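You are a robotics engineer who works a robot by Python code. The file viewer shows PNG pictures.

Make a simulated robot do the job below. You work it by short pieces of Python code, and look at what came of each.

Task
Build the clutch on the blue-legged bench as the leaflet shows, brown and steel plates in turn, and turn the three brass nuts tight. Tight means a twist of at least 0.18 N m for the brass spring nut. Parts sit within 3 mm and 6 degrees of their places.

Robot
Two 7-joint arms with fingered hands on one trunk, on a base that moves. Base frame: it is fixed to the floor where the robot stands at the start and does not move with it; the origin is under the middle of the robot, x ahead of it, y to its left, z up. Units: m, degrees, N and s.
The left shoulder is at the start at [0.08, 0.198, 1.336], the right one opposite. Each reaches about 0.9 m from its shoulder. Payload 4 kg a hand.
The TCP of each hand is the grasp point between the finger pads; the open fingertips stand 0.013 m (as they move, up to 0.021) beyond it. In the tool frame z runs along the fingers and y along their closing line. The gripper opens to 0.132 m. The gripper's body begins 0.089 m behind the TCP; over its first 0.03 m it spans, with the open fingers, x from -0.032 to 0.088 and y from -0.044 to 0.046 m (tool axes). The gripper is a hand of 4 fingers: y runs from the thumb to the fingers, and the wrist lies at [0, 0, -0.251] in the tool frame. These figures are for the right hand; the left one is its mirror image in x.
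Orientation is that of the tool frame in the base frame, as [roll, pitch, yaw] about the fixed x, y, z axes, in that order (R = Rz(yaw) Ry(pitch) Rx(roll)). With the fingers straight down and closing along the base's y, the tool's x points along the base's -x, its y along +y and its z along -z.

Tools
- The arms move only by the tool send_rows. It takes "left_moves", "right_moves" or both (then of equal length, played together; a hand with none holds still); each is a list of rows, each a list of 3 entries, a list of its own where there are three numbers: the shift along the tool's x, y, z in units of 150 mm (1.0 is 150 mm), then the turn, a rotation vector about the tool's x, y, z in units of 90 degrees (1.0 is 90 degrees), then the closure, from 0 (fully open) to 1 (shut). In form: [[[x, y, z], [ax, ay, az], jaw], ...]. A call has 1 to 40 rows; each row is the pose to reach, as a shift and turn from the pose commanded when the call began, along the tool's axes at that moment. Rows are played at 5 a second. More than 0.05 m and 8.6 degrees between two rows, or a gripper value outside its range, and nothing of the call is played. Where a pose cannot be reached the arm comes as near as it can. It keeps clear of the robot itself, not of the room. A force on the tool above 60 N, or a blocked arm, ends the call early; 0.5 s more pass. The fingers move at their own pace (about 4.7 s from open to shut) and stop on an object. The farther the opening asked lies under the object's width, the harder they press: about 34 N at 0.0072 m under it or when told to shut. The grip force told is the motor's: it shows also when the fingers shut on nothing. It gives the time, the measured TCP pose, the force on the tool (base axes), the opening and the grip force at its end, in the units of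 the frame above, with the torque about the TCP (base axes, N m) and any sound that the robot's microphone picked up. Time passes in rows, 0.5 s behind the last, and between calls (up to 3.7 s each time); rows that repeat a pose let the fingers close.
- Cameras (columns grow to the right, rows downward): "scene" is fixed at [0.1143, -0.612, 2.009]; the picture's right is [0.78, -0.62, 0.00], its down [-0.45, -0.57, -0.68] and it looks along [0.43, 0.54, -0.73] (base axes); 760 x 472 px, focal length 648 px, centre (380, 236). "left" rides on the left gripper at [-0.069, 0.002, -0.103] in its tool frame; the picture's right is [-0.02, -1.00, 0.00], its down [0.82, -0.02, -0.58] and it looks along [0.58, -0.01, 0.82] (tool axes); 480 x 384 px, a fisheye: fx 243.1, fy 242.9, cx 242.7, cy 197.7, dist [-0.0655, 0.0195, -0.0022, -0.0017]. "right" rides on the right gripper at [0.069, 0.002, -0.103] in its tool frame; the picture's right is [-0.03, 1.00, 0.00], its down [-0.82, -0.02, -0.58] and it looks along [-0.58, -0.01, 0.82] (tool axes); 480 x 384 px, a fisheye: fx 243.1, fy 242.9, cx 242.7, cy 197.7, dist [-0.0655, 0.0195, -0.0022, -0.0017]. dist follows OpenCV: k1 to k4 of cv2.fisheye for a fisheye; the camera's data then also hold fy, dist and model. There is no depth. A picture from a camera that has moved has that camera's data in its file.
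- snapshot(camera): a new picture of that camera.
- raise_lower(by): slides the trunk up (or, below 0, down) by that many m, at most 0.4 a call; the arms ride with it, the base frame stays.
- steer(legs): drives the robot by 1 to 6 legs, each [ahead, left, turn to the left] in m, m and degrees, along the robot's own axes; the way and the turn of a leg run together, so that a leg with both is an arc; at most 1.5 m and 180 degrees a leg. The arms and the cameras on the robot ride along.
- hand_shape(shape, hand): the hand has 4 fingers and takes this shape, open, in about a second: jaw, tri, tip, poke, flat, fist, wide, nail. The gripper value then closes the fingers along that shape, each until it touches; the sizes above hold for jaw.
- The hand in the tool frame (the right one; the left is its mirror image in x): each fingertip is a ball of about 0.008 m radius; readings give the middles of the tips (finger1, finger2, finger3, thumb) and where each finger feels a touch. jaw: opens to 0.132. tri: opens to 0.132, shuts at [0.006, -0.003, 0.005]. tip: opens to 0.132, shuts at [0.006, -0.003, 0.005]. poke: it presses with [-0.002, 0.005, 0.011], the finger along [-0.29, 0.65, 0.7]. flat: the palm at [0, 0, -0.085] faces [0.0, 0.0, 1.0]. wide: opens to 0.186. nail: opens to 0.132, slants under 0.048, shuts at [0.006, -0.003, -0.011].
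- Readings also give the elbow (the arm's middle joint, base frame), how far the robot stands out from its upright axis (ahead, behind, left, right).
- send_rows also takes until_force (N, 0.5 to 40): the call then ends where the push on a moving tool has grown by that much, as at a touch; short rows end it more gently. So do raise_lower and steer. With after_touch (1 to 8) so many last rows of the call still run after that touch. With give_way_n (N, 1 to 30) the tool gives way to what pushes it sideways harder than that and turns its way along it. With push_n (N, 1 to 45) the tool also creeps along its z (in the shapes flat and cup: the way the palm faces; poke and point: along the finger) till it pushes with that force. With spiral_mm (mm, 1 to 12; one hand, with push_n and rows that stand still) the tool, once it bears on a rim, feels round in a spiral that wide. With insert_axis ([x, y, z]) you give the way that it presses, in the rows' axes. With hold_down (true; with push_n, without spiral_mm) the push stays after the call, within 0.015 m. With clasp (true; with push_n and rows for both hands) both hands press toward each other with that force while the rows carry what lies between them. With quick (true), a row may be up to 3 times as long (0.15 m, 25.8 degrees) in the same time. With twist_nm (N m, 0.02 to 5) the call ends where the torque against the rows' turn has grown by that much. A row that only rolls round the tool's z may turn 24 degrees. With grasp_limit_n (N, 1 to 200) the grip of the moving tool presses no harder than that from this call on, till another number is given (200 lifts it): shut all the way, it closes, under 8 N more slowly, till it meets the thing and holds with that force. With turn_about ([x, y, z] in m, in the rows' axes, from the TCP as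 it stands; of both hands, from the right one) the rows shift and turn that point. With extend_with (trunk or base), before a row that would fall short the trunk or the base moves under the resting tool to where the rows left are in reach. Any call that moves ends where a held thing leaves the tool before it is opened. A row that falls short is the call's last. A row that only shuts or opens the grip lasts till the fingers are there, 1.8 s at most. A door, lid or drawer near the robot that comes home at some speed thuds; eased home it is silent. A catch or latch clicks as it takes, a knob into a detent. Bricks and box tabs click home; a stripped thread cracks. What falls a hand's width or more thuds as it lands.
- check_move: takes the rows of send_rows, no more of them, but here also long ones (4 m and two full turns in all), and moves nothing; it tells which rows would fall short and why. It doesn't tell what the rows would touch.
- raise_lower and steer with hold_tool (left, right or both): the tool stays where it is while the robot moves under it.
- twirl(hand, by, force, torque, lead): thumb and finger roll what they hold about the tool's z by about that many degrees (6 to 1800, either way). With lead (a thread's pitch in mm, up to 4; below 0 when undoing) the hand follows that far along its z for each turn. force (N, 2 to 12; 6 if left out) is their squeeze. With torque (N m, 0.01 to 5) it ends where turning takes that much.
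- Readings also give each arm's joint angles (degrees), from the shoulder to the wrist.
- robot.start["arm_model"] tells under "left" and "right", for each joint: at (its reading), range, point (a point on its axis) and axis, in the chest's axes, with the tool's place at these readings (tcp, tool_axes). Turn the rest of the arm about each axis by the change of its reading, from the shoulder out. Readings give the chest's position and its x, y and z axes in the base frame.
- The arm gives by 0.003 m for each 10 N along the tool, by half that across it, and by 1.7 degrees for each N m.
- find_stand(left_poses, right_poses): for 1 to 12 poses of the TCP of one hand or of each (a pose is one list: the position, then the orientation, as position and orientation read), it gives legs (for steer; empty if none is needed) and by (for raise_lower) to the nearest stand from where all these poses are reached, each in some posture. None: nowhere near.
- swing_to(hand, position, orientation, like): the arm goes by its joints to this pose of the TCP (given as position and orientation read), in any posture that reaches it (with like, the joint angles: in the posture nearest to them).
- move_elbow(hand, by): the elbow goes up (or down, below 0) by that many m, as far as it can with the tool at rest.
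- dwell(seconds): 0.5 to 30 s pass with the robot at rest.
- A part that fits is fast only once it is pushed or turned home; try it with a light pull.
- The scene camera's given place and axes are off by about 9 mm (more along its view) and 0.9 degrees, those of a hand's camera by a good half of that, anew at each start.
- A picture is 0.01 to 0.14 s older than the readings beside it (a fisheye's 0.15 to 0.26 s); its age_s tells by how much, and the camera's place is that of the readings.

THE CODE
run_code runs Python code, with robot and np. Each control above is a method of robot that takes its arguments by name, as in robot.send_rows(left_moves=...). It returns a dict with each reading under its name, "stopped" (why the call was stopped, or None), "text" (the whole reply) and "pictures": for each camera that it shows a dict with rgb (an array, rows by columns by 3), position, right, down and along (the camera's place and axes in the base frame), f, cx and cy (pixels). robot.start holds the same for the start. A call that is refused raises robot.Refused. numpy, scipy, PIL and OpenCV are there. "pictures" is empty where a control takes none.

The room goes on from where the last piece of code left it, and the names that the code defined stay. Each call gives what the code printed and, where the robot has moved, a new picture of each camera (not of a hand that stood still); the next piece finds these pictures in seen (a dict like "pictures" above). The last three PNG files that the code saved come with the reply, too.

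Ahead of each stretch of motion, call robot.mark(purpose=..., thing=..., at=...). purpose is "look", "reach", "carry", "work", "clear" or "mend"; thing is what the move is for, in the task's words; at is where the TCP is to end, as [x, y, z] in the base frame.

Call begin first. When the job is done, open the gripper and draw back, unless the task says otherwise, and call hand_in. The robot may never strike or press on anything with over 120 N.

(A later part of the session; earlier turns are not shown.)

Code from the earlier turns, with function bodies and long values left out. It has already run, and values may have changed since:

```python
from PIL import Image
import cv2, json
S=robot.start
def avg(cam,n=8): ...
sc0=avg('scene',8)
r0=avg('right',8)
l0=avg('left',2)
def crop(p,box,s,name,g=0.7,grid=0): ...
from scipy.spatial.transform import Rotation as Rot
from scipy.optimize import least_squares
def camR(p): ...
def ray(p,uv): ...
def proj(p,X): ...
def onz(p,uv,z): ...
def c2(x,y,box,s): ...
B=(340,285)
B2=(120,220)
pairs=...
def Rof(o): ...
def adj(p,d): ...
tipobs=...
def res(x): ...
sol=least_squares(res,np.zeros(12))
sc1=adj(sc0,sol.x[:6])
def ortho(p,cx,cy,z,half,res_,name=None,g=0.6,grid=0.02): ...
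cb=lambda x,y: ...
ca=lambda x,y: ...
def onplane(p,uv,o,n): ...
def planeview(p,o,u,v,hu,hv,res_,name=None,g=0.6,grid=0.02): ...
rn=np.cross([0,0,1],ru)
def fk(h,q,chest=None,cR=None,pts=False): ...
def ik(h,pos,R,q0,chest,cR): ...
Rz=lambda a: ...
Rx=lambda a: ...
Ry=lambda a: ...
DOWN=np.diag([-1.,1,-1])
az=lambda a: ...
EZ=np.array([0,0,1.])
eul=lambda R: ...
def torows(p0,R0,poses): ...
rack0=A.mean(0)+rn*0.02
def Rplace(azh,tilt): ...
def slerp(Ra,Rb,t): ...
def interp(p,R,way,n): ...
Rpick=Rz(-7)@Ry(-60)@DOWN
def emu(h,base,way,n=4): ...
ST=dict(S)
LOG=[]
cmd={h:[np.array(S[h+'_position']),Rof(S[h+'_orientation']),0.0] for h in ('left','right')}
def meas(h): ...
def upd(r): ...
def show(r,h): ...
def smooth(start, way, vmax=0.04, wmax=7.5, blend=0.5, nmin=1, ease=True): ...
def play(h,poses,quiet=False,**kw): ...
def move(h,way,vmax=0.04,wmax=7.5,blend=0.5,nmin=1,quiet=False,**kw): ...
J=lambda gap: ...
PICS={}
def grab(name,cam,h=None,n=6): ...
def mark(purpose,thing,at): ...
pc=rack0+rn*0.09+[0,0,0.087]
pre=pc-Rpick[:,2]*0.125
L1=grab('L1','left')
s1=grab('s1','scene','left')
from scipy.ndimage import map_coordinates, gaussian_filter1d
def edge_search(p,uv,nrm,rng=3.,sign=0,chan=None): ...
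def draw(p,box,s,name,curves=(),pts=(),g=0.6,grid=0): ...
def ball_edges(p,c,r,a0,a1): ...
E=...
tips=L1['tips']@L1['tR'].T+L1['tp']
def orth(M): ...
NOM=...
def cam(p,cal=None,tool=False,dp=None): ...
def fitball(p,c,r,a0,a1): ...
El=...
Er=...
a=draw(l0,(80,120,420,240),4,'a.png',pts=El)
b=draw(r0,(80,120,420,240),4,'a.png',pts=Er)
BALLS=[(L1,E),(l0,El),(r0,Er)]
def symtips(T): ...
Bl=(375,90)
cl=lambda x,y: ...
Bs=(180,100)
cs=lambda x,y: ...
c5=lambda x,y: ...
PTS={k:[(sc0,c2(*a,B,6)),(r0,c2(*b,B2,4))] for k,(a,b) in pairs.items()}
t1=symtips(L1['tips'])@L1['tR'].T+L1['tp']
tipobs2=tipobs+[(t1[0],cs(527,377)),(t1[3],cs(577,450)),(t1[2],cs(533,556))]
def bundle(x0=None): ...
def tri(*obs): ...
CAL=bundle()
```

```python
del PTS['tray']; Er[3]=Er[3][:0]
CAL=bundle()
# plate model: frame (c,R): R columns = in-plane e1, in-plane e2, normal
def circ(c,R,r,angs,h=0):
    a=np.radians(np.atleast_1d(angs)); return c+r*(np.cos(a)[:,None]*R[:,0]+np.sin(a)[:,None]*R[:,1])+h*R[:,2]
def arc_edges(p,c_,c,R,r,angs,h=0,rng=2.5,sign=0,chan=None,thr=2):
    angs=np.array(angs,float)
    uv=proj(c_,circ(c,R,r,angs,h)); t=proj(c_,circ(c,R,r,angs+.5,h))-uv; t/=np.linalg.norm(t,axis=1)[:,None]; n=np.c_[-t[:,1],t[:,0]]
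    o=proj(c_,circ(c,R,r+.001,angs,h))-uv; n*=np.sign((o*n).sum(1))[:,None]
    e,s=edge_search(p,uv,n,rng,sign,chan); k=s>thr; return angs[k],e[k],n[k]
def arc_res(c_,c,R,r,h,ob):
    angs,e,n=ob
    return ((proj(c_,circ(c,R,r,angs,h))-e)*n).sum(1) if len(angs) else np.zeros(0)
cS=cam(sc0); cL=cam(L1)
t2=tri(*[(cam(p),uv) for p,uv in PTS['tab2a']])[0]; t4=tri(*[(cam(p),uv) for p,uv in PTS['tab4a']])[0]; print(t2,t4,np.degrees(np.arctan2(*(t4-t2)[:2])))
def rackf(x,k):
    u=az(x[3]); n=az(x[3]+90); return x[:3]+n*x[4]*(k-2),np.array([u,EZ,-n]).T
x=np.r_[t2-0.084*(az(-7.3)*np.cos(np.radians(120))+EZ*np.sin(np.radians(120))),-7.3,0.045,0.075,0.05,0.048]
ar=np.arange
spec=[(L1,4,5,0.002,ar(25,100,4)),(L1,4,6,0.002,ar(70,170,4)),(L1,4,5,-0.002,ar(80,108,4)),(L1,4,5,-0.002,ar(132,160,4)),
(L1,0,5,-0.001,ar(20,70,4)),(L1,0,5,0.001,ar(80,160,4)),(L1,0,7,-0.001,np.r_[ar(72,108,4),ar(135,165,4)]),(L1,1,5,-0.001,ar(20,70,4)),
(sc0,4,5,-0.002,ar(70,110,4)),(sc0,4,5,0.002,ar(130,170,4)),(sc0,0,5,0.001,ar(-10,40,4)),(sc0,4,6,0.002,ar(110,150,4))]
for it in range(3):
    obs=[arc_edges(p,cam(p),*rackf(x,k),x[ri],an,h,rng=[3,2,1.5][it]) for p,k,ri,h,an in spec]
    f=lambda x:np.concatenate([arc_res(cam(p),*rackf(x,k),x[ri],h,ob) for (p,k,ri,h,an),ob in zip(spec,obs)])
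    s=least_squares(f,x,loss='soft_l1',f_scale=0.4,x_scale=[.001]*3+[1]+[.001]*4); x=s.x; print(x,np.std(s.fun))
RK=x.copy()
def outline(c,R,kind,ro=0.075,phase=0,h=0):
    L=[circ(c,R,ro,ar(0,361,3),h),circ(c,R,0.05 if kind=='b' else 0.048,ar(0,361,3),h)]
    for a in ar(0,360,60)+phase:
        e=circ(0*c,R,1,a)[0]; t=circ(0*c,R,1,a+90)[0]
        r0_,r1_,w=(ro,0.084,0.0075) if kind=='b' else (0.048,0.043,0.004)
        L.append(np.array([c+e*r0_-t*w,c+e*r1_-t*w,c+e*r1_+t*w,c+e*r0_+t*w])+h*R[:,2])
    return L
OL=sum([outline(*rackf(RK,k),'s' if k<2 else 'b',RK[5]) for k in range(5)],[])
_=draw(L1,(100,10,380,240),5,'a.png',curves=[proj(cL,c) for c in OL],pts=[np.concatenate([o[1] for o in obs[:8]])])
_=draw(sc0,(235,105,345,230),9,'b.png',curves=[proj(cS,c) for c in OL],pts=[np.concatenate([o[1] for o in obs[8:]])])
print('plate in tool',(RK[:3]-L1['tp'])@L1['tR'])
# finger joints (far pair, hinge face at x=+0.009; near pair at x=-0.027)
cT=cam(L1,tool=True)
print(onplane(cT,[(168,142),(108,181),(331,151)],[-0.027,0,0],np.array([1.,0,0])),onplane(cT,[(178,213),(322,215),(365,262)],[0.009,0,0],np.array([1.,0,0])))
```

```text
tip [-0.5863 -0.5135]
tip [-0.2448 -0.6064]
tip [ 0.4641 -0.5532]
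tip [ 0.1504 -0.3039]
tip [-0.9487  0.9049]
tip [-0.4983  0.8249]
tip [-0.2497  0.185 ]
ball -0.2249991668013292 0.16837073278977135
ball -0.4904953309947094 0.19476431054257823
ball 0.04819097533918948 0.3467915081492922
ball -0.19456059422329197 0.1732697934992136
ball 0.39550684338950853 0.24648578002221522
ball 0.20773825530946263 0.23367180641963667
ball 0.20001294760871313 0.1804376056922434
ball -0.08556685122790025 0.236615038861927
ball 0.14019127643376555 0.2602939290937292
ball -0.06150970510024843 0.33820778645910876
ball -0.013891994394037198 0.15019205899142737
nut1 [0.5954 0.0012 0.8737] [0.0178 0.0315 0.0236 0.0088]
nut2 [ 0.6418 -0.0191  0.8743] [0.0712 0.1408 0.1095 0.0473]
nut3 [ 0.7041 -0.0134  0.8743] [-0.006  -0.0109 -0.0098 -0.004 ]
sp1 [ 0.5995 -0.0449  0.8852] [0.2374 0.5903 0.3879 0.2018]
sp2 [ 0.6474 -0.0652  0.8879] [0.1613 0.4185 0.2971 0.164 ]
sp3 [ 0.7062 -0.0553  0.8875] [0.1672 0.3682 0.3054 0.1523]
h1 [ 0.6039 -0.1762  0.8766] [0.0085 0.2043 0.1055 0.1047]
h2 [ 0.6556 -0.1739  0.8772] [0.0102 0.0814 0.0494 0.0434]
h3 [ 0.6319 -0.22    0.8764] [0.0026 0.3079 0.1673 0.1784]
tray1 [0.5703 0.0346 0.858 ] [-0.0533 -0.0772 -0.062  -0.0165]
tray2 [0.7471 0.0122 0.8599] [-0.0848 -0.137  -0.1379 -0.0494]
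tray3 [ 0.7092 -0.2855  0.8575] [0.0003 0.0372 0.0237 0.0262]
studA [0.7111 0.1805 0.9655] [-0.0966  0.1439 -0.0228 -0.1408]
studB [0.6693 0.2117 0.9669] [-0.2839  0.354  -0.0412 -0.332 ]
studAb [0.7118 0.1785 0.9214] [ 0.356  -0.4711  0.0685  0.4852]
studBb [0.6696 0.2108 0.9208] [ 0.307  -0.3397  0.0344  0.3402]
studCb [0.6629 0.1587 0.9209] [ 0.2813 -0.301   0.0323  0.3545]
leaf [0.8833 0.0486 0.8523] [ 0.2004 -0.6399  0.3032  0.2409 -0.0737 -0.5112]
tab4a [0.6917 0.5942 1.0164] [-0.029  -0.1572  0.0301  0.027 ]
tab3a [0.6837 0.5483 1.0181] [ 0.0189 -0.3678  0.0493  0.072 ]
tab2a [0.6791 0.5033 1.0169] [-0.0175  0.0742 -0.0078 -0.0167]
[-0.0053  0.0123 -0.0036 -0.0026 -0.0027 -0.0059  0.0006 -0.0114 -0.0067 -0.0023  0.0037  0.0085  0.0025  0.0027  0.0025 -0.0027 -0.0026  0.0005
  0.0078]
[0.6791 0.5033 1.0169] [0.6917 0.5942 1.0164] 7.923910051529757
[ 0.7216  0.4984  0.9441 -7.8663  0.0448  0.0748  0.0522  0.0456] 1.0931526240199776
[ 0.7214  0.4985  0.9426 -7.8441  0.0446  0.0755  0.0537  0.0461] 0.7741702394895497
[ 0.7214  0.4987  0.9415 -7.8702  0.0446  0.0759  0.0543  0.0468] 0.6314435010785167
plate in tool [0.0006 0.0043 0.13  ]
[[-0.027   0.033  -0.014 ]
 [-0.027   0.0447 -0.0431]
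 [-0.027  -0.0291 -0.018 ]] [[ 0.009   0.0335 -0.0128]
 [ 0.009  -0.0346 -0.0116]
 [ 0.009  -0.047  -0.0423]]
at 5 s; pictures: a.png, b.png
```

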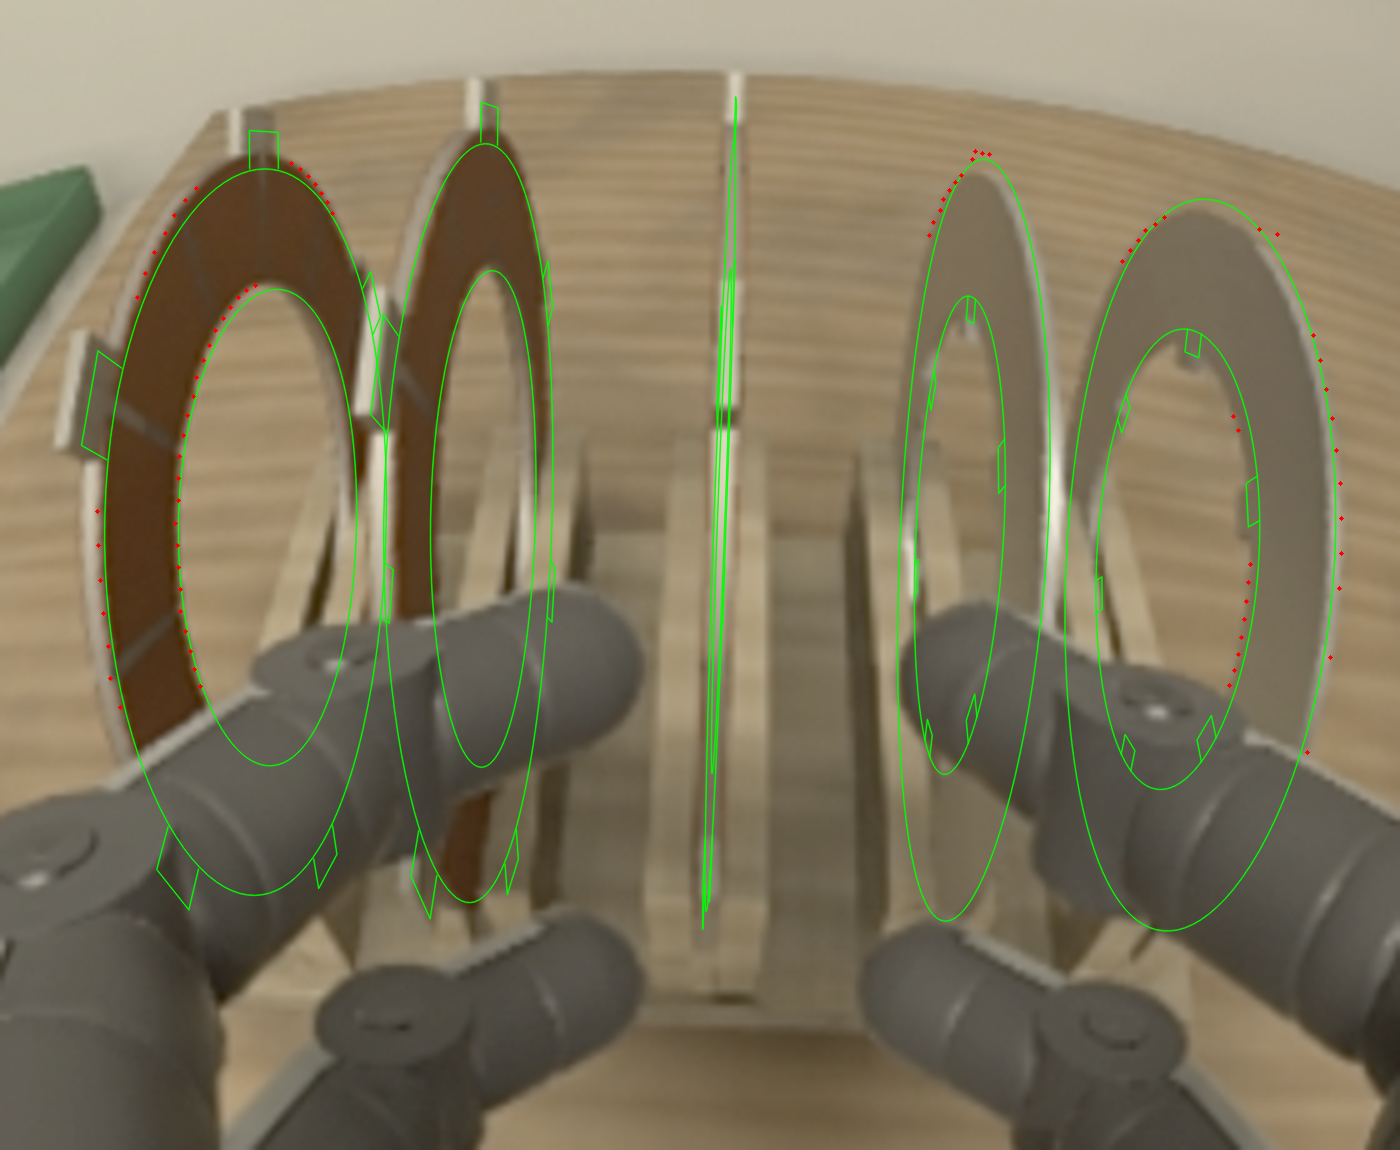

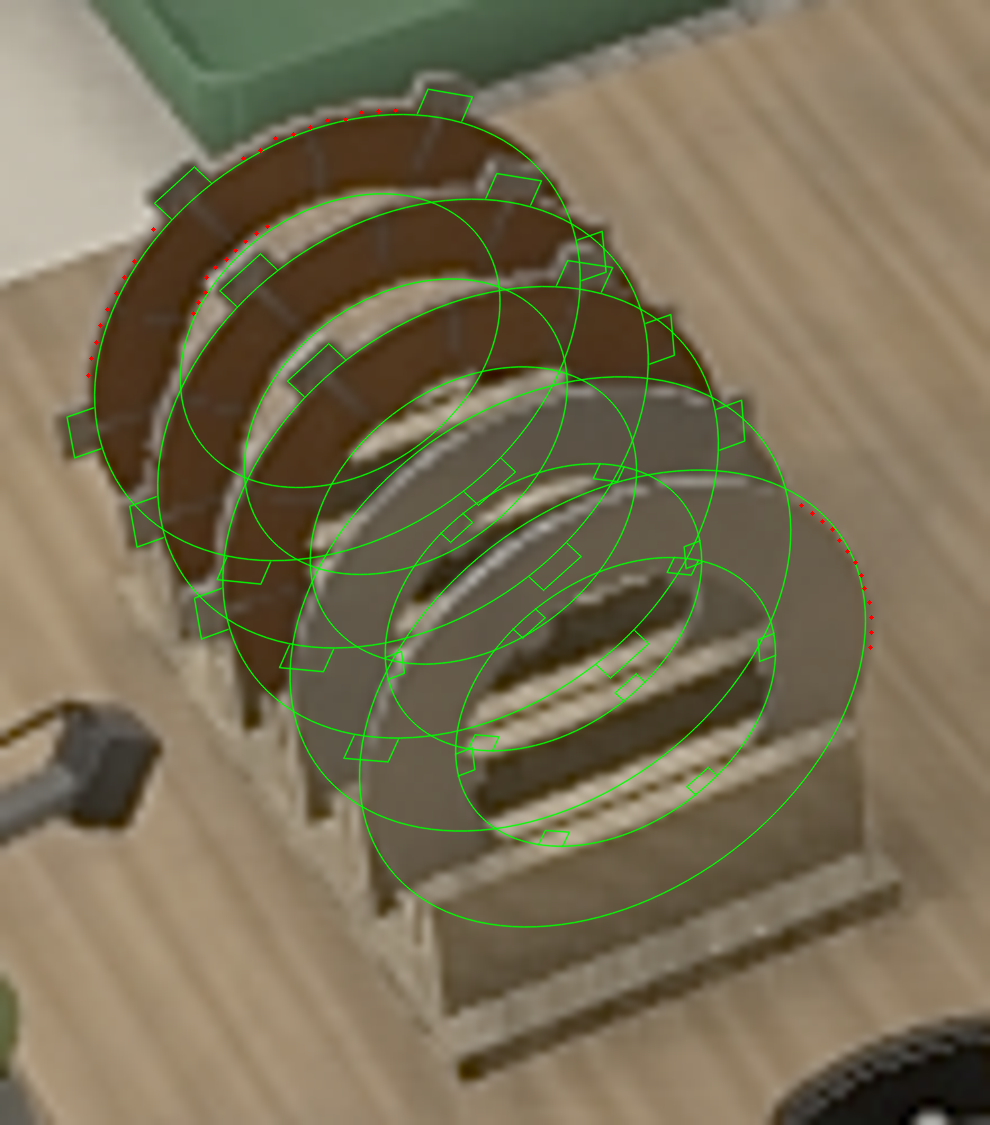

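```python
def pf(x): return x[:3],Rz(x[3])@Rx(x[4])@np.array([[1.,0,0],[0,0,1],[0,-1,0]]).T
def fitplate(k,spec,dz,ri):
    c,_=rackf(RK,k); x0=np.r_[c+[0,0,dz],-7.8,0,0.075,ri]; x=x0.copy()
    for it in range(4):
        obs=[arc_edges(p,cam(p),*pf(x),x[i],an,h,rng=[3,2,1.5,1.2][it],sign=sg,chan=ch) for p,i,h,an,sg,ch in spec]
        f=lambda x:np.concatenate([arc_res(cam(p),*pf(x),x[i],h,ob) for (p,i,h,an,sg,ch),ob in zip(spec,obs)]+[(x[3:5]-x0[3:5])*0.5])
        s=least_squares(f,x,loss='soft_l1',f_scale=0.3,x_scale=[.001]*3+[1,1]+[.001]*2); x=s.x
    print(k,x,np.std(s.fun)); return x,[(sp[0],o[1]) for sp,o in zip(spec,obs)]
RB=[1,0,-1]
PL={};EO=[]
PL[4],e=fitplate(4,[(L1,5,0.002,ar(25,54,3),1,None),(L1,5,0.002,np.r_[ar(70,110,4),ar(130,165,4)],1,None),(L1,6,0.002,ar(66,170,4),-1,None),(L1,6,0.002,ar(-10,50,4),-1,None),(sc0,5,0.002,np.r_[ar(70,110,4),ar(130,170,4),ar(30,50,4)],1,None),(sc0,6,0.002,ar(85,150,4),-1,None)],0.002,0.052);EO+=e
PL[3],e=fitplate(3,[(L1,5,0.002,ar(25,54,3),1,None),(L1,5,0.002,np.r_[ar(70,110,4),ar(130,145,4)],1,None),(L1,6,0.002,ar(66,145,4),-1,None),(L1,6,0.002,ar(-10,50,4),-1,None),(sc0,5,0.002,np.r_[ar(70,110,4),ar(130,150,4)],1,None),(sc0,6,0.002,ar(85,150,4),-1,None)],0.002,0.052);EO+=e
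PL[0],e=fitplate(0,[(L1,5,-0.001,ar(10,70,3),1,RB),(L1,5,0.001,ar(70,160,4),1,RB),(L1,6,-0.001,np.r_[ar(72,108,4),ar(135,165,4)],-1,RB),(L1,6,0.001,ar(15,48,4),-1,RB),(sc0,5,-0.001,ar(0,50,3),1,None),(sc0,5,0.0,ar(60,150,4),0,None)][:5]+[(sc0,6,0.001,np.r_[ar(140,165,4),ar(195,210,4),ar(-30,-15,4)],-1,None)],-0.003,0.047);EO+=e
PL[1],e=fitplate(1,[(L1,5,-0.001,ar(10,70,3),1,RB),(L1,5,0.001,ar(70,110,4),1,RB),(L1,6,-0.001,np.r_[ar(72,108,4)],-1,RB),(sc0,5,-0.001,ar(35,50,3),1,None),(sc0,5,-0.001,ar(120,170,4),-1,None)],-0.003,0.047);EO+=e
PL[2]=PL[3].copy(); PL[2][:3]-=az(82.2)*0.045
OL=sum([outline(*pf(PL[k]),'s' if k<2 else 'b',PL[k][5],h=0.002 if k>1 else 0) for k in range(5)],[])
_=draw(L1,(100,10,380,240),5,'a.png',curves=[proj(cL,c) for c in OL],pts=[np.concatenate([o for p,o in EO if p is L1])])
_=draw(sc0,(235,105,345,230),9,'b.png',curves=[proj(cS,c) for c in OL],pts=[np.concatenate([o for p,o in EO if p is sc0])])
# basket by corner points: x=[cx,cy,phase,zfloor,ztop,rin,rout,halfslot,zhub,rhub]
def corner(x,slot,side,inner,top):
    a=x[2]+slot; r=x[5] if inner else x[6]; w=x[7]
    return np.array([x[0],x[1],x[4] if top else x[3]])+az(a)*np.sqrt(r*r-w*w)+az(a+90)*w*side
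CO=[(sc0,cb(508,73),60,1,0,1),(sc0,cb(606,72),60,-1,0,1),(sc0,cb(512,185),60,1,1,0),(sc0,cb(606,183),60,-1,1,0),
(sc0,cb(505,622),240,-1,1,1),(sc0,cb(600,622),240,1,1,1),(sc0,cb(510,738),240,-1,0,0),(sc0,cb(603,738),240,1,0,0),
(sc0,cb(258,185),120,-1,0,1),(sc0,cb(205,247),120,1,0,1),(sc0,cb(858,182),0,1,0,1),(sc0,cb(908,240),0,-1,0,1),
(L1,cl(422,295),60,1,0,1),(L1,cl(668,790),120,1,0,1),(L1,cl(547,872),120,1,0,0),(L1,cl(466,775),120,-1,0,0),(L1,cl(570,690),120,-1,0,1),(L1,cl(540,275),0,-1,1,0),(L1,cl(757,458),-60,1,1,0),(L1,cl(910,1020),180,-1,0,1)]
f=lambda x:np.concatenate([proj(cam(p),corner(x,*a))[0]-uv for p,uv,*a in CO])
s=least_squares(f,[0.681,0.183,-7.5,0.903,0.933,0.078,0.084,0.01],loss='soft_l1',x_scale=[.001,.001,1,.001,.001,.001,.001,.001]); BK=s.x; print(BK,s.fun.round(1))
```

```text
4 [ 0.7335  0.5894  0.9442 -7.309   0.9298  0.0769  0.0497] 0.27309014974529894
3 [ 0.7274  0.5443  0.9444 -7.1905  0.8388  0.0766  0.0493] 0.25952394963765824
0 [ 0.71    0.4101  0.9373 -7.1077  0.9127  0.0766  0.0479] 0.18406010071339782
1 [ 0.7121  0.456   0.9457 -6.4736  0.8399  0.0709  0.0426] 0.2605103075712033
[ 0.6814  0.1826 -7.0923  0.9052  0.935   0.0819  0.0857  0.0105] [ 0.6  0.4 -0.2  0.3  0.5 -0.8  0.  -0.8  0.5  0.4  0.7  0.2  0.4 -1.2  0.7 -1.3  0.3 -0.1  0.7 -0.4 -0.2 -0.7 -0.3 -0.8 -0.4  0.3 -1.   0.5 -0.6
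  2.2 -0.1  0.1  0.8 -2.   1.3  1.8  0.6  1.   0.5  0.7]
at 5 s; pictures: a.png, b.png
```

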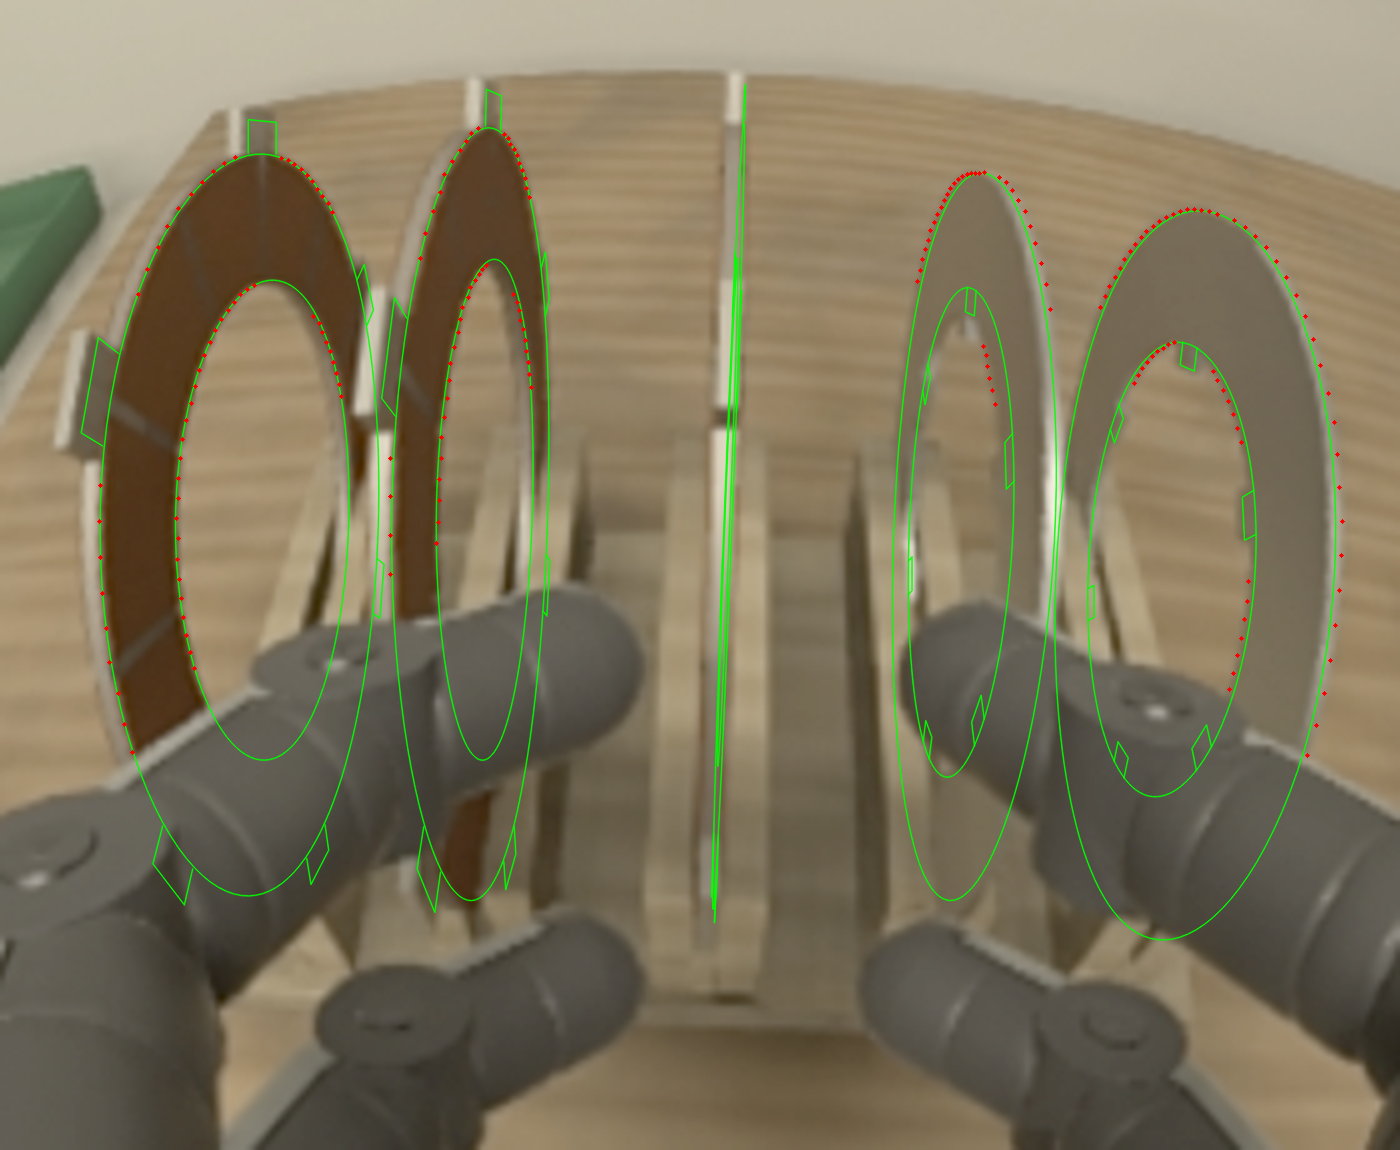

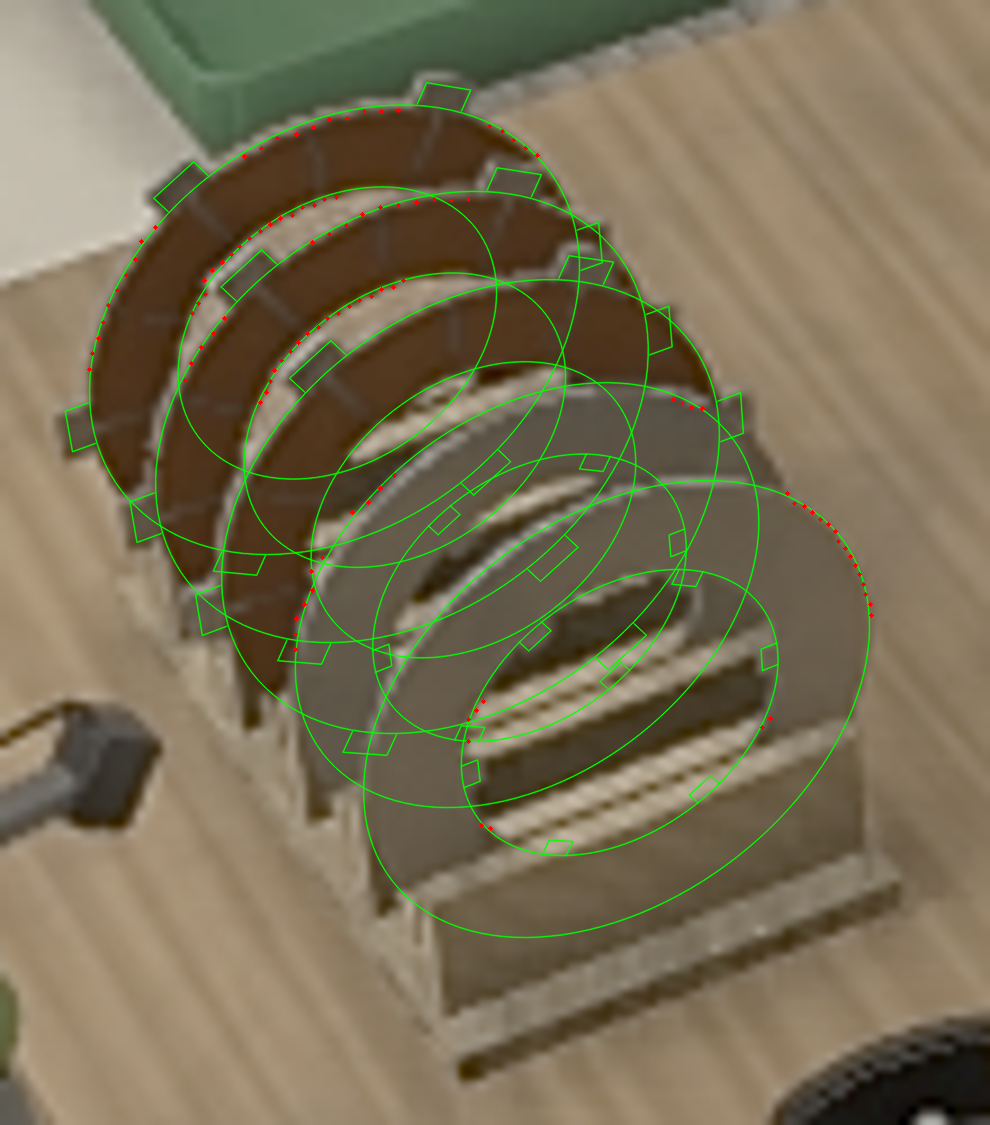

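```python
PH=-7.25; ru=az(PH); rn=az(PH+90)
C=np.array([0.6814,0.1826,0.921])
PC={4:np.array([0.7333,0.5891,0.9443]),3:np.array([0.7275,0.5444,0.9443]),2:np.array([0.7217,0.4997,0.9443]),1:np.array([0.7158,0.4549,0.9373]),0:np.array([0.710,0.4101,0.9373])}
Rpick=Rz(PH)@Ry(-60)@DOWN; Rdn=Rz(PH)@DOWN; Rho=Rz(PH)@Rx(90)@DOWN; print(Rho)
def emu(h,base,way,n=4):
    Rb=Rz(base[2]); ob=np.array([base[0],base[1],base[3]])
    p0,R0,_=cmd[h]
    w=interp(p0,R0,[(Rb.T@(p-ob),Rb.T@R) for p,R in way],n)
    r=robot.check_move(**{h+'_moves':torows(p0,R0,[(p,R,0.8) for p,R in w])}); return r['text'].split('\n')[0][:170]
def sim(h,base,way):
    cR=Rz(base[2]); ch=np.array([base[0],base[1],1.335+base[3]]); q=np.array(ST[h+'_joint angles']); p,R=fk(h,q,ch,cR)
    for pw,Rw in way:
        em=0
        for t in np.linspace(0,1,7)[1:]:
            q,e=ik(h,p+(pw-p)*t,slerp(R,Rw,t),q,ch,cR); em=max(em,e)
        p,R=pw,Rw; print('   ',q.round(0),round(em,1),fk(h,q,ch,cR,True)[2][3])
HO=PC[0]-rn*0.04; HO[2]=1.115
g=-Rpick[:,2]*0.065
wl=[(PC[4]+2*g,Rpick),(PC[4]+g,Rpick),(PC[4]+g+[0,0,0.175],Rpick),(HO+g,Rpick),(HO+2*g,Rpick),(PC[0]+2*g,Rpick),(PC[0]+g,Rpick)]
wr=[(HO-rn*0.05,Rho),(HO,Rho),(C+[0,0,0.1],Rdn),(C+[0,0,0.02],Rdn),(C+[0.03,0.02,0.12],Rdn),(np.array([0.63,-0.19,1.03]),Rdn),(np.array([0.63,-0.19,0.89]),Rdn),(np.array([0.595,0.0,0.87]),Rdn),(np.array([0.595,0.0,1.01]),Rdn)]
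for base in [(0.09,0.11,15,0),(0.08,0.10,10,0),(0.10,0.05,10,0),(0.12,0.08,0,0)]:
    print(base,'\n L',emu('left',base,wl),'\n R',emu('right',base,wr))
base=(0.08,0.10,10,0); sim('left',base,wl); sim('right',base,wr)
```

```text
[[-0.992   0.      0.1262]
 [ 0.1262  0.      0.992 ]
 [ 0.      1.     -0.    ]]
(0.09, 0.11, 15, 0) 
 L every row is in reach 
 R right hand would fall short: row 2, 3, 4, 5, 6, 7, 8, 9, 10 (row 2: joint 5 at its end (1 is at the shoulder); short by 0.007 m and 2.0 degrees; another posture of the ar
(0.08, 0.1, 10, 0) 
 L every row is in reach 
 R right hand would fall short: row 2, 3, 4, 5, 6, 7, 8, 9, 10, 11 (row 2: joint 5 at its end (1 is at the shoulder); short by 0.009 m and 2.0 degrees; another posture of th
(0.1, 0.05, 10, 0) 
 L every row is in reach 
 R right hand would fall short: row 2, 3, 4, 5, 6, 7, 8, 9, 10, 11 (row 2: joint 5 at its end (1 is at the shoulder); short by 0.016 m and 4.0 degrees; another posture of th
(0.12, 0.08, 0, 0) 
 L every row is in reach 
 R right hand would fall short: row 2, 3, 4, 5, 6, 7, 8, 9, 10, 11 (row 2: joint 5 at its end (1 is at the shoulder); short by 0.017 m and 4.0 degrees; another posture of th
    [ 39.  -2.  43.  69.  74. -88.  61.] 0.0 [0.2089 0.4058 1.0641]
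    [ 33.   6.  36.  61.  69. -76.  56.] 0.0 [0.2383 0.4154 1.0682]
    [ 33.  10.  53.  63.  72. -98.  81.] 0.0 [0.266  0.4412 1.1263]
    [  7. -19.  62.  92.  50. -95. 101.] 0.0 [0.2059 0.3338 1.0792]
    [  12.  -28.   70.  101.   58. -105.  105.] 0.0 [0.1791 0.3308 1.0855]
    [ 19. -28.  45.  97.  56. -76.  74.] 0.0 [0.1259 0.3094 1.037 ]
    [ 13. -18.  40.  87.  50. -67.  73.] 0.0 [0.1623 0.3249 1.0333]
    [-32.  29. -12. 124. 164.  84. 144.] 217.4 [0.3134 0.0287 1.0377]
    [-40.  24. -12. 108. 164.  42. 172.] 216.3 [0.2825 0.0253 1.0257]
    [-18.  64. -26.  81. 106. 164.  51.] 168.3 [0.4398 0.0524 1.1501]
    [-18.  55. -22.  78. 123. 144.  69.] 7.9 [0.4192 0.0413 1.1169]
    [-19.  70. -24.  71. 110. 159.  56.] 0.0 [0.4581 0.0642 1.1871]
    [ 24.  41. -26. 113. 106. 164.   9.] 92.1 [ 0.3742 -0.1265  1.0553]
    [ 24.  35. -25. 106. 112. 157.  15.] 75.8 [ 0.3489 -0.1202  1.0388]
    [ -1.  26. -22. 112. 112. 157.  41.] 0.0 [ 0.3109 -0.0573  1.0194]
    [ -1.  30. -26. 126. 106. 164.  34.] 93.0 [ 0.32   -0.0554  1.0244]
at 5 s; pictures: scene
```

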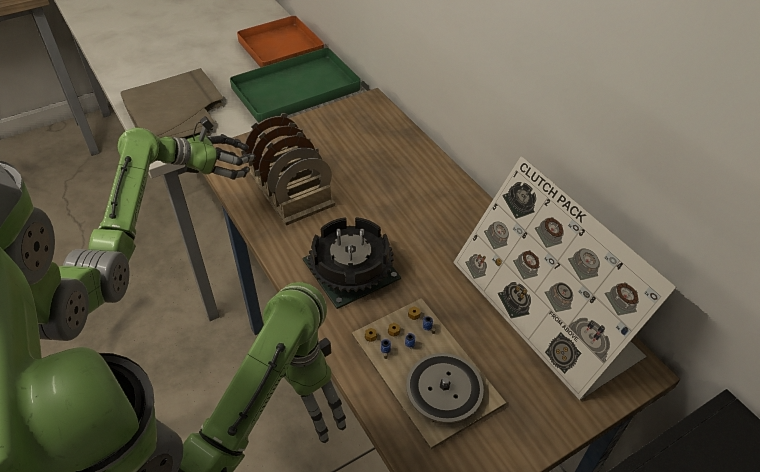

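```python
def sim(h,base,way,q=None):
    cR=Rz(base[2]); ch=np.array([base[0],base[1],1.335+base[3]]); q=np.array(ST[h+'_joint angles'] if q is None else q,float); p,R=fk(h,q,ch,cR)
    for pw,Rw in way:
        em=0
        for t in np.linspace(0,1,7)[1:]:
            q,e=ik(h,p+(pw-p)*t,slerp(R,Rw,t),q,ch,cR); em=max(em,e)
        p,R=pw,Rw; print('   ',q.round(0),round(em,1),fk(h,q,ch,cR,True)[2][3])
base=(0.08,0.10,10,0); cR=Rz(base[2]); ch=np.array([base[0],base[1],1.335+base[3]])
for roll in (0,180,-60,60):
    best=None
    for q7 in (-120,0,120):
        q,e=ik('right',HO,Rho@Rz(roll),np.array([-10,0,50,50,110,-80,q7]),ch,cR)
        if best is None or e<best[1]: best=(q,e)
    print(roll,best)
    sim('right',base,[(p,R@Rz(roll)) for p,R in wr],best[0])
```

```text
0 (array([-12.7987,  16.6102,  49.1407,  26.5391, 108.1026, -70.518 , -67.7832]), np.float64(0.0072492268585953624))
    [ -8.   9.  55.  31. 110. -77. -64.] 0.0 [ 0.3747 -0.0225  1.1275]
    [-13.  17.  49.  27. 108. -71. -68.] 0.0 [0.3908 0.0024 1.1383]
    [ -18.   31.   65.    5.   45. -127.  -10.] 0.0 [0.4118 0.0373 1.2476]
    [ -18.   28.   56.   10.   38. -116.  -16.] 0.0 [0.4112 0.037  1.2056]
    [ -19.   47.   50.    3.   43. -124.  -11.] 0.0 [0.4421 0.0555 1.2768]
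    [  24.   -5.   94.   22.   58. -146.  -38.] 0.0 [ 0.3417 -0.1186  1.2025]
    [  24.   -8.   72.   34.   42. -123.  -54.] 0.0 [ 0.332  -0.1161  1.1295]
    [  -1.  -20.   79.   38.   40. -119.  -31.] 0.0 [ 0.2938 -0.0607  1.1219]
    [  -1.  -19.   95.   37.   62. -151.   -9.] 0.0 [ 0.307  -0.0581  1.1714]
180 (array([-12.7925,  18.4403,  40.045 ,  37.4145, 106.0886, -70.7118, 116.4448]), np.float64(0.005141522391865542))
    [ -8.  11.  45.  42. 108. -77. 121.] 0.0 [ 0.3746 -0.0225  1.1066]
    [-13.  18.  40.  37. 106. -71. 116.] 0.0 [0.3901 0.0021 1.119 ]
    [ -18.   31.   63.    9.   46. -129.  172.] 0.0 [0.4126 0.0377 1.2395]
    [ -18.   28.   54.   14.   40. -118.  165.] 0.0 [0.4111 0.0369 1.1974]
    [ -19.   46.   48.    6.   44. -126.  170.] 0.0 [0.4426 0.0557 1.2698]
    [  24.   -5.   94.   22.   58. -146.  142.] 0.0 [ 0.3418 -0.1186  1.2026]
    [  24.   -8.   72.   34.   42. -123.  126.] 0.0 [ 0.3321 -0.1162  1.1296]
    [  -1.  -20.   79.   38.   40. -119.  149.] 0.0 [ 0.2939 -0.0607  1.1221]
    [  -1.  -19.   95.   37.   62. -151.  171.] 0.0 [ 0.3071 -0.0581  1.1714]
-60 (array([ -12.7974,   18.4157,   40.0591,   37.4283,  106.084 ,  -70.706 , -123.553 ]), np.float64(0.005132041948158646))
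    [  -8.   11.   45.   42.  108.  -77. -119.] 0.0 [ 0.3746 -0.0225  1.1066]
    [ -13.   18.   40.   37.  106.  -71. -124.] 0.0 [0.39   0.002  1.1189]
    [ -18.   30.   59.   16.   49. -134.  -65.] 0.0 [0.4141 0.0385 1.2253]
    [ -18.   27.   49.   22.   42. -122.  -72.] 0.0 [0.411  0.0369 1.1832]
    [ -19.   46.   46.   12.   47. -130.  -67.] 0.0 [0.4435 0.0562 1.2574]
    [  24.   -4.   89.   30.   64. -152.  -93.] 0.0 [ 0.3459 -0.1196  1.188 ]
    [  24.   -5.   64.   44.   46. -128. -111.] 0.0 [ 0.3333 -0.1165  1.1105]
    [  -1.  -17.   70.   48.   44. -125.  -87.] 0.0 [ 0.2944 -0.0606  1.1013]
    [  -1.  -19.   95.   37.   62. -151.  -69.] 0.0 [ 0.307  -0.0581  1.1714]
60 (array([-12.7966,  18.4165,  40.0682,  37.4308, 106.0776, -70.7079,  -3.538 ]), np.float64(0.005128377240273456))
    [ -8.  11.  45.  42. 108. -77.   1.] 0.0 [ 0.3746 -0.0225  1.1066]
    [-13.  18.  40.  37. 106. -71.  -4.] 0.0 [0.3901 0.002  1.119 ]
    [ -18.   30.   59.   16.   49. -134.   55.] 0.0 [0.4142 0.0386 1.2254]
    [ -18.   27.   49.   22.   42. -122.   48.] 0.0 [0.4111 0.0369 1.1832]
    [ -19.   46.   46.   12.   47. -130.   53.] 0.0 [0.4436 0.0563 1.2574]
    [  24.   -4.   89.   30.   64. -152.   27.] 0.0 [ 0.3459 -0.1196  1.188 ]
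    [  24.   -5.   64.   44.   46. -128.    9.] 0.0 [ 0.3333 -0.1164  1.1105]
    [  -1.  -17.   70.   48.   44. -125.   33.] 0.0 [ 0.2945 -0.0606  1.1013]
    [  -1.  -19.   95.   37.   62. -151.   51.] 0.0 [ 0.307  -0.0581  1.1714]
at 5 s; pictures: none, as the robot has not moved
```

```python
print(emu('left',(0.09,0.10,12,0),wl))
mark('reach','first brown plate',PC[2]+g)
r=upd(robot.steer(legs=[[0.10,0.09,12]],hold_tool='left')); print(r['text'])
L2=grab('L2','left'); L2['h']='left'; R2=grab('R2','right'); R2['h']='right'; s2=grab('s2','scene','right')
crop(R2,(0,0,480,384),3,'a.png',0.6,grid=20)
```

```text
every row is in reach
time_s: 8.5
left_position: [0.6111, 0.5038, 1.0073]
left_orientation: [179.8, 59.8, 172.6]
left_ft_force: [0.9, 0.5, -0.1]
left_ft_torque: [0.01, -0.01, 0.04]
left_finger_gap: 0.0231
left_gripper_force: 0.0
left_shape: jaw
left_fingertips: [[-0.0182, 0.0186, 0.0056], [0.0177, 0.0185, 0.0053], [0.0184, -0.0199, 0.0051], [-0.0176, -0.0204, 0.0054]]
left_joint angles: [28.2, -21.0, 49.7, 84.8, 66.4, -83.2, 68.1]
left_elbow: [0.1656, 0.3427, 1.045]
right_position: [0.4789, 0.0771, 0.988]
right_orientation: [180.0, -0.1, -168.1]
right_ft_force: [0.4, 0.2, -0.3]
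right_ft_torque: [0.03, -0.03, 0.02]
right_finger_gap: 0.1318
right_gripper_force: 0.1
right_shape: jaw
right_fingertips: [[0.0178, 0.074, 0.0054], [-0.0179, 0.0744, 0.0056], [-0.0179, -0.0733, 0.0054], [0.0184, -0.0736, 0.0051]]
right_joint angles: [-18.2, -47.3, 93.4, 71.7, 106.5, 163.1, 34.7]
right_elbow: [0.2329, -0.0675, 1.1299]
trunk travel left (down, up): [-0.742, 0.098]
robot x, y, heading: [0.0916, 0.0948, 11.8]
stands out: [0.624, 0.275, 0.418, 0.306]
chest position: [0.0927, 0.0986, 1.3327]
chest axes: [[0.9785, 0.2064, -0.0007], [-0.2064, 0.9785, 0.0001], [0.0007, 0.0, 1.0]]
at 8 s; pictures: scene, right, left, a.png
```

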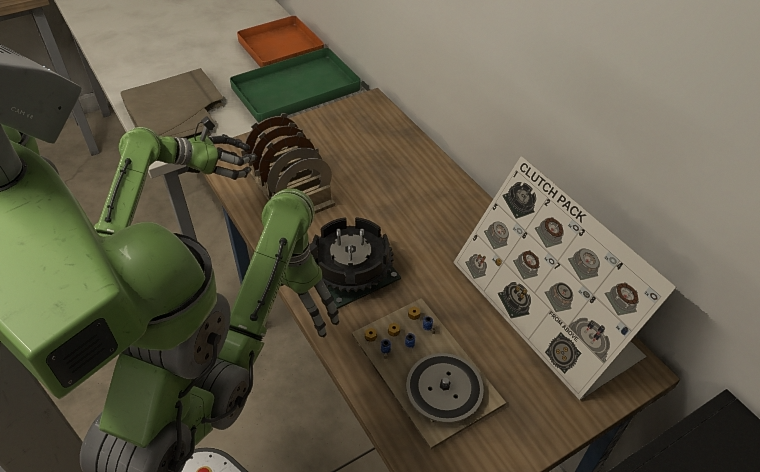

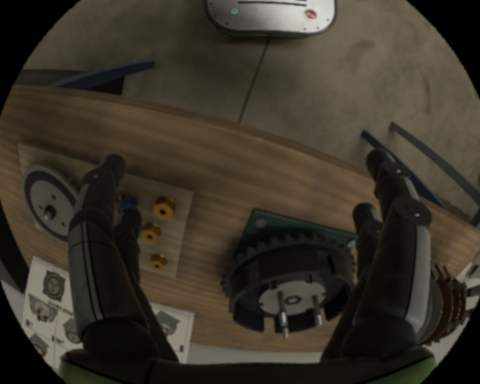

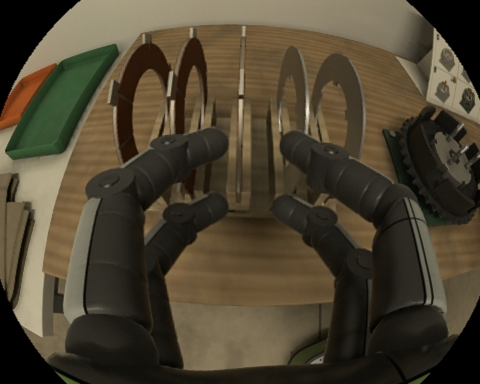

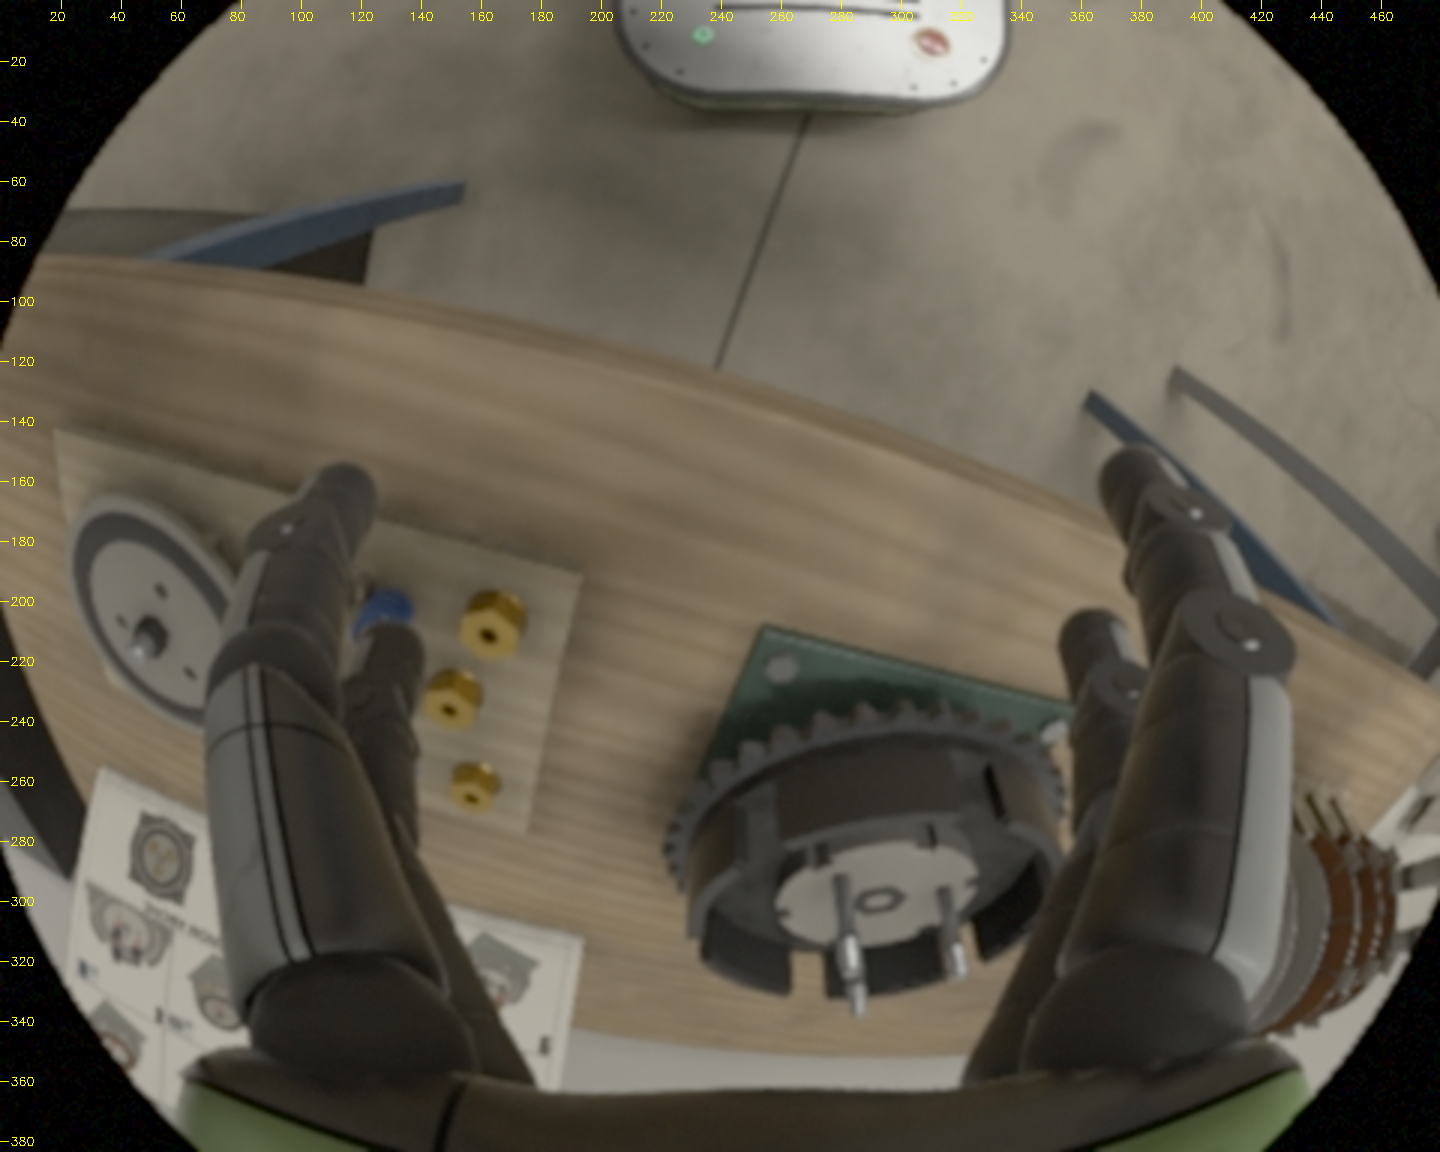

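```python
cmd['right']=[*meas('right'),0.0]; cmd['left']=[*meas('left'),cmd['left'][2]]
SPECL={4:[(5,0.002,ar(25,54,3),1,None),(5,0.002,np.r_[ar(70,110,4),ar(130,160,4)],1,None),(6,0.002,ar(66,165,4),-1,None),(6,0.002,ar(10,50,4),-1,None)],
3:[(5,0.002,ar(25,54,3),1,None),(5,0.002,np.r_[ar(70,110,4),ar(130,145,4)],1,None),(6,0.002,ar(66,145,4),-1,None),(6,0.002,ar(-10,50,4),-1,None)],
0:[(5,-0.001,ar(10,70,3),1,RB),(5,0.001,ar(70,160,4),1,RB),(6,-0.001,np.r_[ar(72,108,4),ar(135,165,4)],-1,RB),(6,0.001,ar(15,48,4),-1,RB)]}
def locate_rack(p,ks=(4,3,0)):
    d=np.zeros(6); sp=[(k,*s) for k in ks for s in SPECL[k]]
    for it in range(4):
        c=cam(p,dp=d); obs=[arc_edges(p,c,*pf(PL[k]),PL[k][i],an,h,rng=[4,2.5,1.5,1.2][it],sign=sg,chan=ch) for k,i,h,an,sg,ch in sp]
        def f(d):
            c=cam(p,dp=d); return np.concatenate([arc_res(c,*pf(PL[k]),PL[k][i],h,ob) for (k,i,h,an,sg,ch),ob in zip(sp,obs)]+[d[3:]/0.003])
        s=least_squares(f,d,loss='soft_l1',f_scale=0.3,x_scale=0.001); d=s.x
    print('offset mm',d[:3]*1e3,'deg',np.degrees(d[3:]),np.std(s.fun)); return d
d1=locate_rack(L1); d2=locate_rack(L2)
ch=np.array(ST['chest position']); cR=np.array(ST['chest axes']).T
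preR=HO-rn*0.06
qg,e=ik('right',preR,Rho,np.array([-8,10,50,36,109,-77,-62]),ch,cR); print(qg,e)
q0=np.array(ST['right_joint angles'])
for t in np.linspace(0,1,11):
    p,R=fk('right',q0+(qg-q0)*t,ch,cR); a=meas('right')[0]; u=(preR-a)/np.linalg.norm(preR-a); print(p,R[:,2],np.linalg.norm(np.cross(p-a,u)).round(3))
```

```text
offset mm [-0.0261  0.0493 -0.0643] deg [-0.0267  0.0031 -0.0176] 0.1607586223318422
offset mm [0.2598 1.7396 0.9928] deg [-0.0735  0.0049  0.0233] 0.19283676222900736
[ -5.2283   2.8222  54.8119  40.804  108.1413 -77.8256 -58.7117] 0.0022220176354266997
[0.4778 0.0761 0.9878] [-0.     -0.0004 -1.    ] 0.0
[0.5577 0.0187 0.9859] [ 0.2493 -0.2349 -0.9395] 0.098
[ 0.6401 -0.0174  1.0114] [ 0.5058 -0.3829 -0.773 ] 0.182
[ 0.716  -0.0257  1.0561] [ 0.7347 -0.4179 -0.5344] 0.245
[ 0.7774 -0.0045  1.1087] [ 0.9042 -0.3328 -0.2679] 0.28
[0.8181 0.0428 1.1578] [ 0.9898 -0.1411 -0.0201] 0.283
[0.8345 0.108  1.1931] [0.9778 0.1248 0.1684] 0.256
[0.8261 0.1795 1.2075] [0.8672 0.4194 0.2686] 0.204
[0.7961 0.2447 1.1978] [0.6704 0.6919 0.2683] 0.137
[0.7503 0.2915 1.1653] [0.412  0.8948 0.1721] 0.065
[0.6974 0.3109 1.115 ] [ 0.1262  0.992  -0.    ] 0.0
at 8 s; pictures: none, as the robot has not moved
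```

```python
def jpath(h,qg,pg,Rg,n,jaw):
    ch=np.array(ST['chest position']); cR=np.array(ST['chest axes']).T; q0=np.array(ST[h+'_joint angles']); out=[]
    e0=cmd[h][0]-fk(h,q0,ch,cR)[0]
    v=np.minimum(1,np.minimum(np.arange(1,n+1),np.arange(n,0,-1))/3.); ts=np.cumsum(v)/v.sum()
    for t in ts:
        p,R=fk(h,q0+(qg-q0)*t,ch,cR); out.append((p+e0*(1-t),orth(R),jaw))
    out[-1]=(pg,Rg,jaw); return out
pathR=jpath('right',qg,preR,Rho,36,0.)
print(robot.check_move(right_moves=torows(*cmd['right'][:2],pathR))['text'])
print(max(np.degrees(Rot.from_matrix(a[1].T@b[1]).magnitude()) for a,b in zip(pathR,pathR[1:])))
# from here on cmd holds the estimated true pose
cmd['left'][0]=L2['tp']+d2[:3]
Rpk=Rz(PH)@Rx(0.5)@Ry(-60)@DOWN
g=-Rpk[:,2]*0.0665
mark('reach','first brown plate',PC[2]+g)
r=move('left',[(PC[2]+g*1.5,Rpk,J(0.018)),(PC[2]+g,Rpk,J(0.016))],vmax=0.015,blend=0.4)
L3=grab('L3','left'); L3['h']='left'
crop(L3,(0,0,480,384),3,'a.png',0.6,grid=20)
```

```text
right hand would fall short: row 23, 24, 25, 26, 27, 28, 29, 30, 31, 32, 33, 34, 35, 36 (row 23: the arm is stretched; short by 0.014 m and 220.0 degrees; another posture of the arm reaches the last pose; with extend_with the robot looks for a place from which the rows are in reach)
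right fingertips at the last pose, as now bent (base frame): [[0.68, 0.318, 1.189], [0.716, 0.313, 1.189], [0.716, 0.313, 1.041], [0.68, 0.318, 1.041]]
8.569638725892249
time_s: 10.3
left_position: [0.6641, 0.5055, 0.9757]
left_orientation: [179.2, 59.9, 172.1]
left_ft_force: [0.1, 0.8, 0.8]
left_ft_torque: [0.04, -0.01, -0.03]
left_finger_gap: 0.0157
left_gripper_force: 0.1
left_fingertips: [[-0.0174, 0.0156, 0.0056], [0.0179, 0.0157, 0.0051], [0.0187, -0.0156, 0.0054], [-0.0181, -0.0167, 0.0051]]
left_joint angles: [23.3, -11.5, 43.9, 75.1, 61.5, -73.5, 63.7]
left joints allow a turn about the tool's z of: [240.0, -130.0]
chest position: [0.0929, 0.0991, 1.333]
stopped None err mm [-0.4331 -1.18   -1.8487] deg [-0.0857  0.1092  0.0429]
at 10 s; pictures: scene, left, a.png
```

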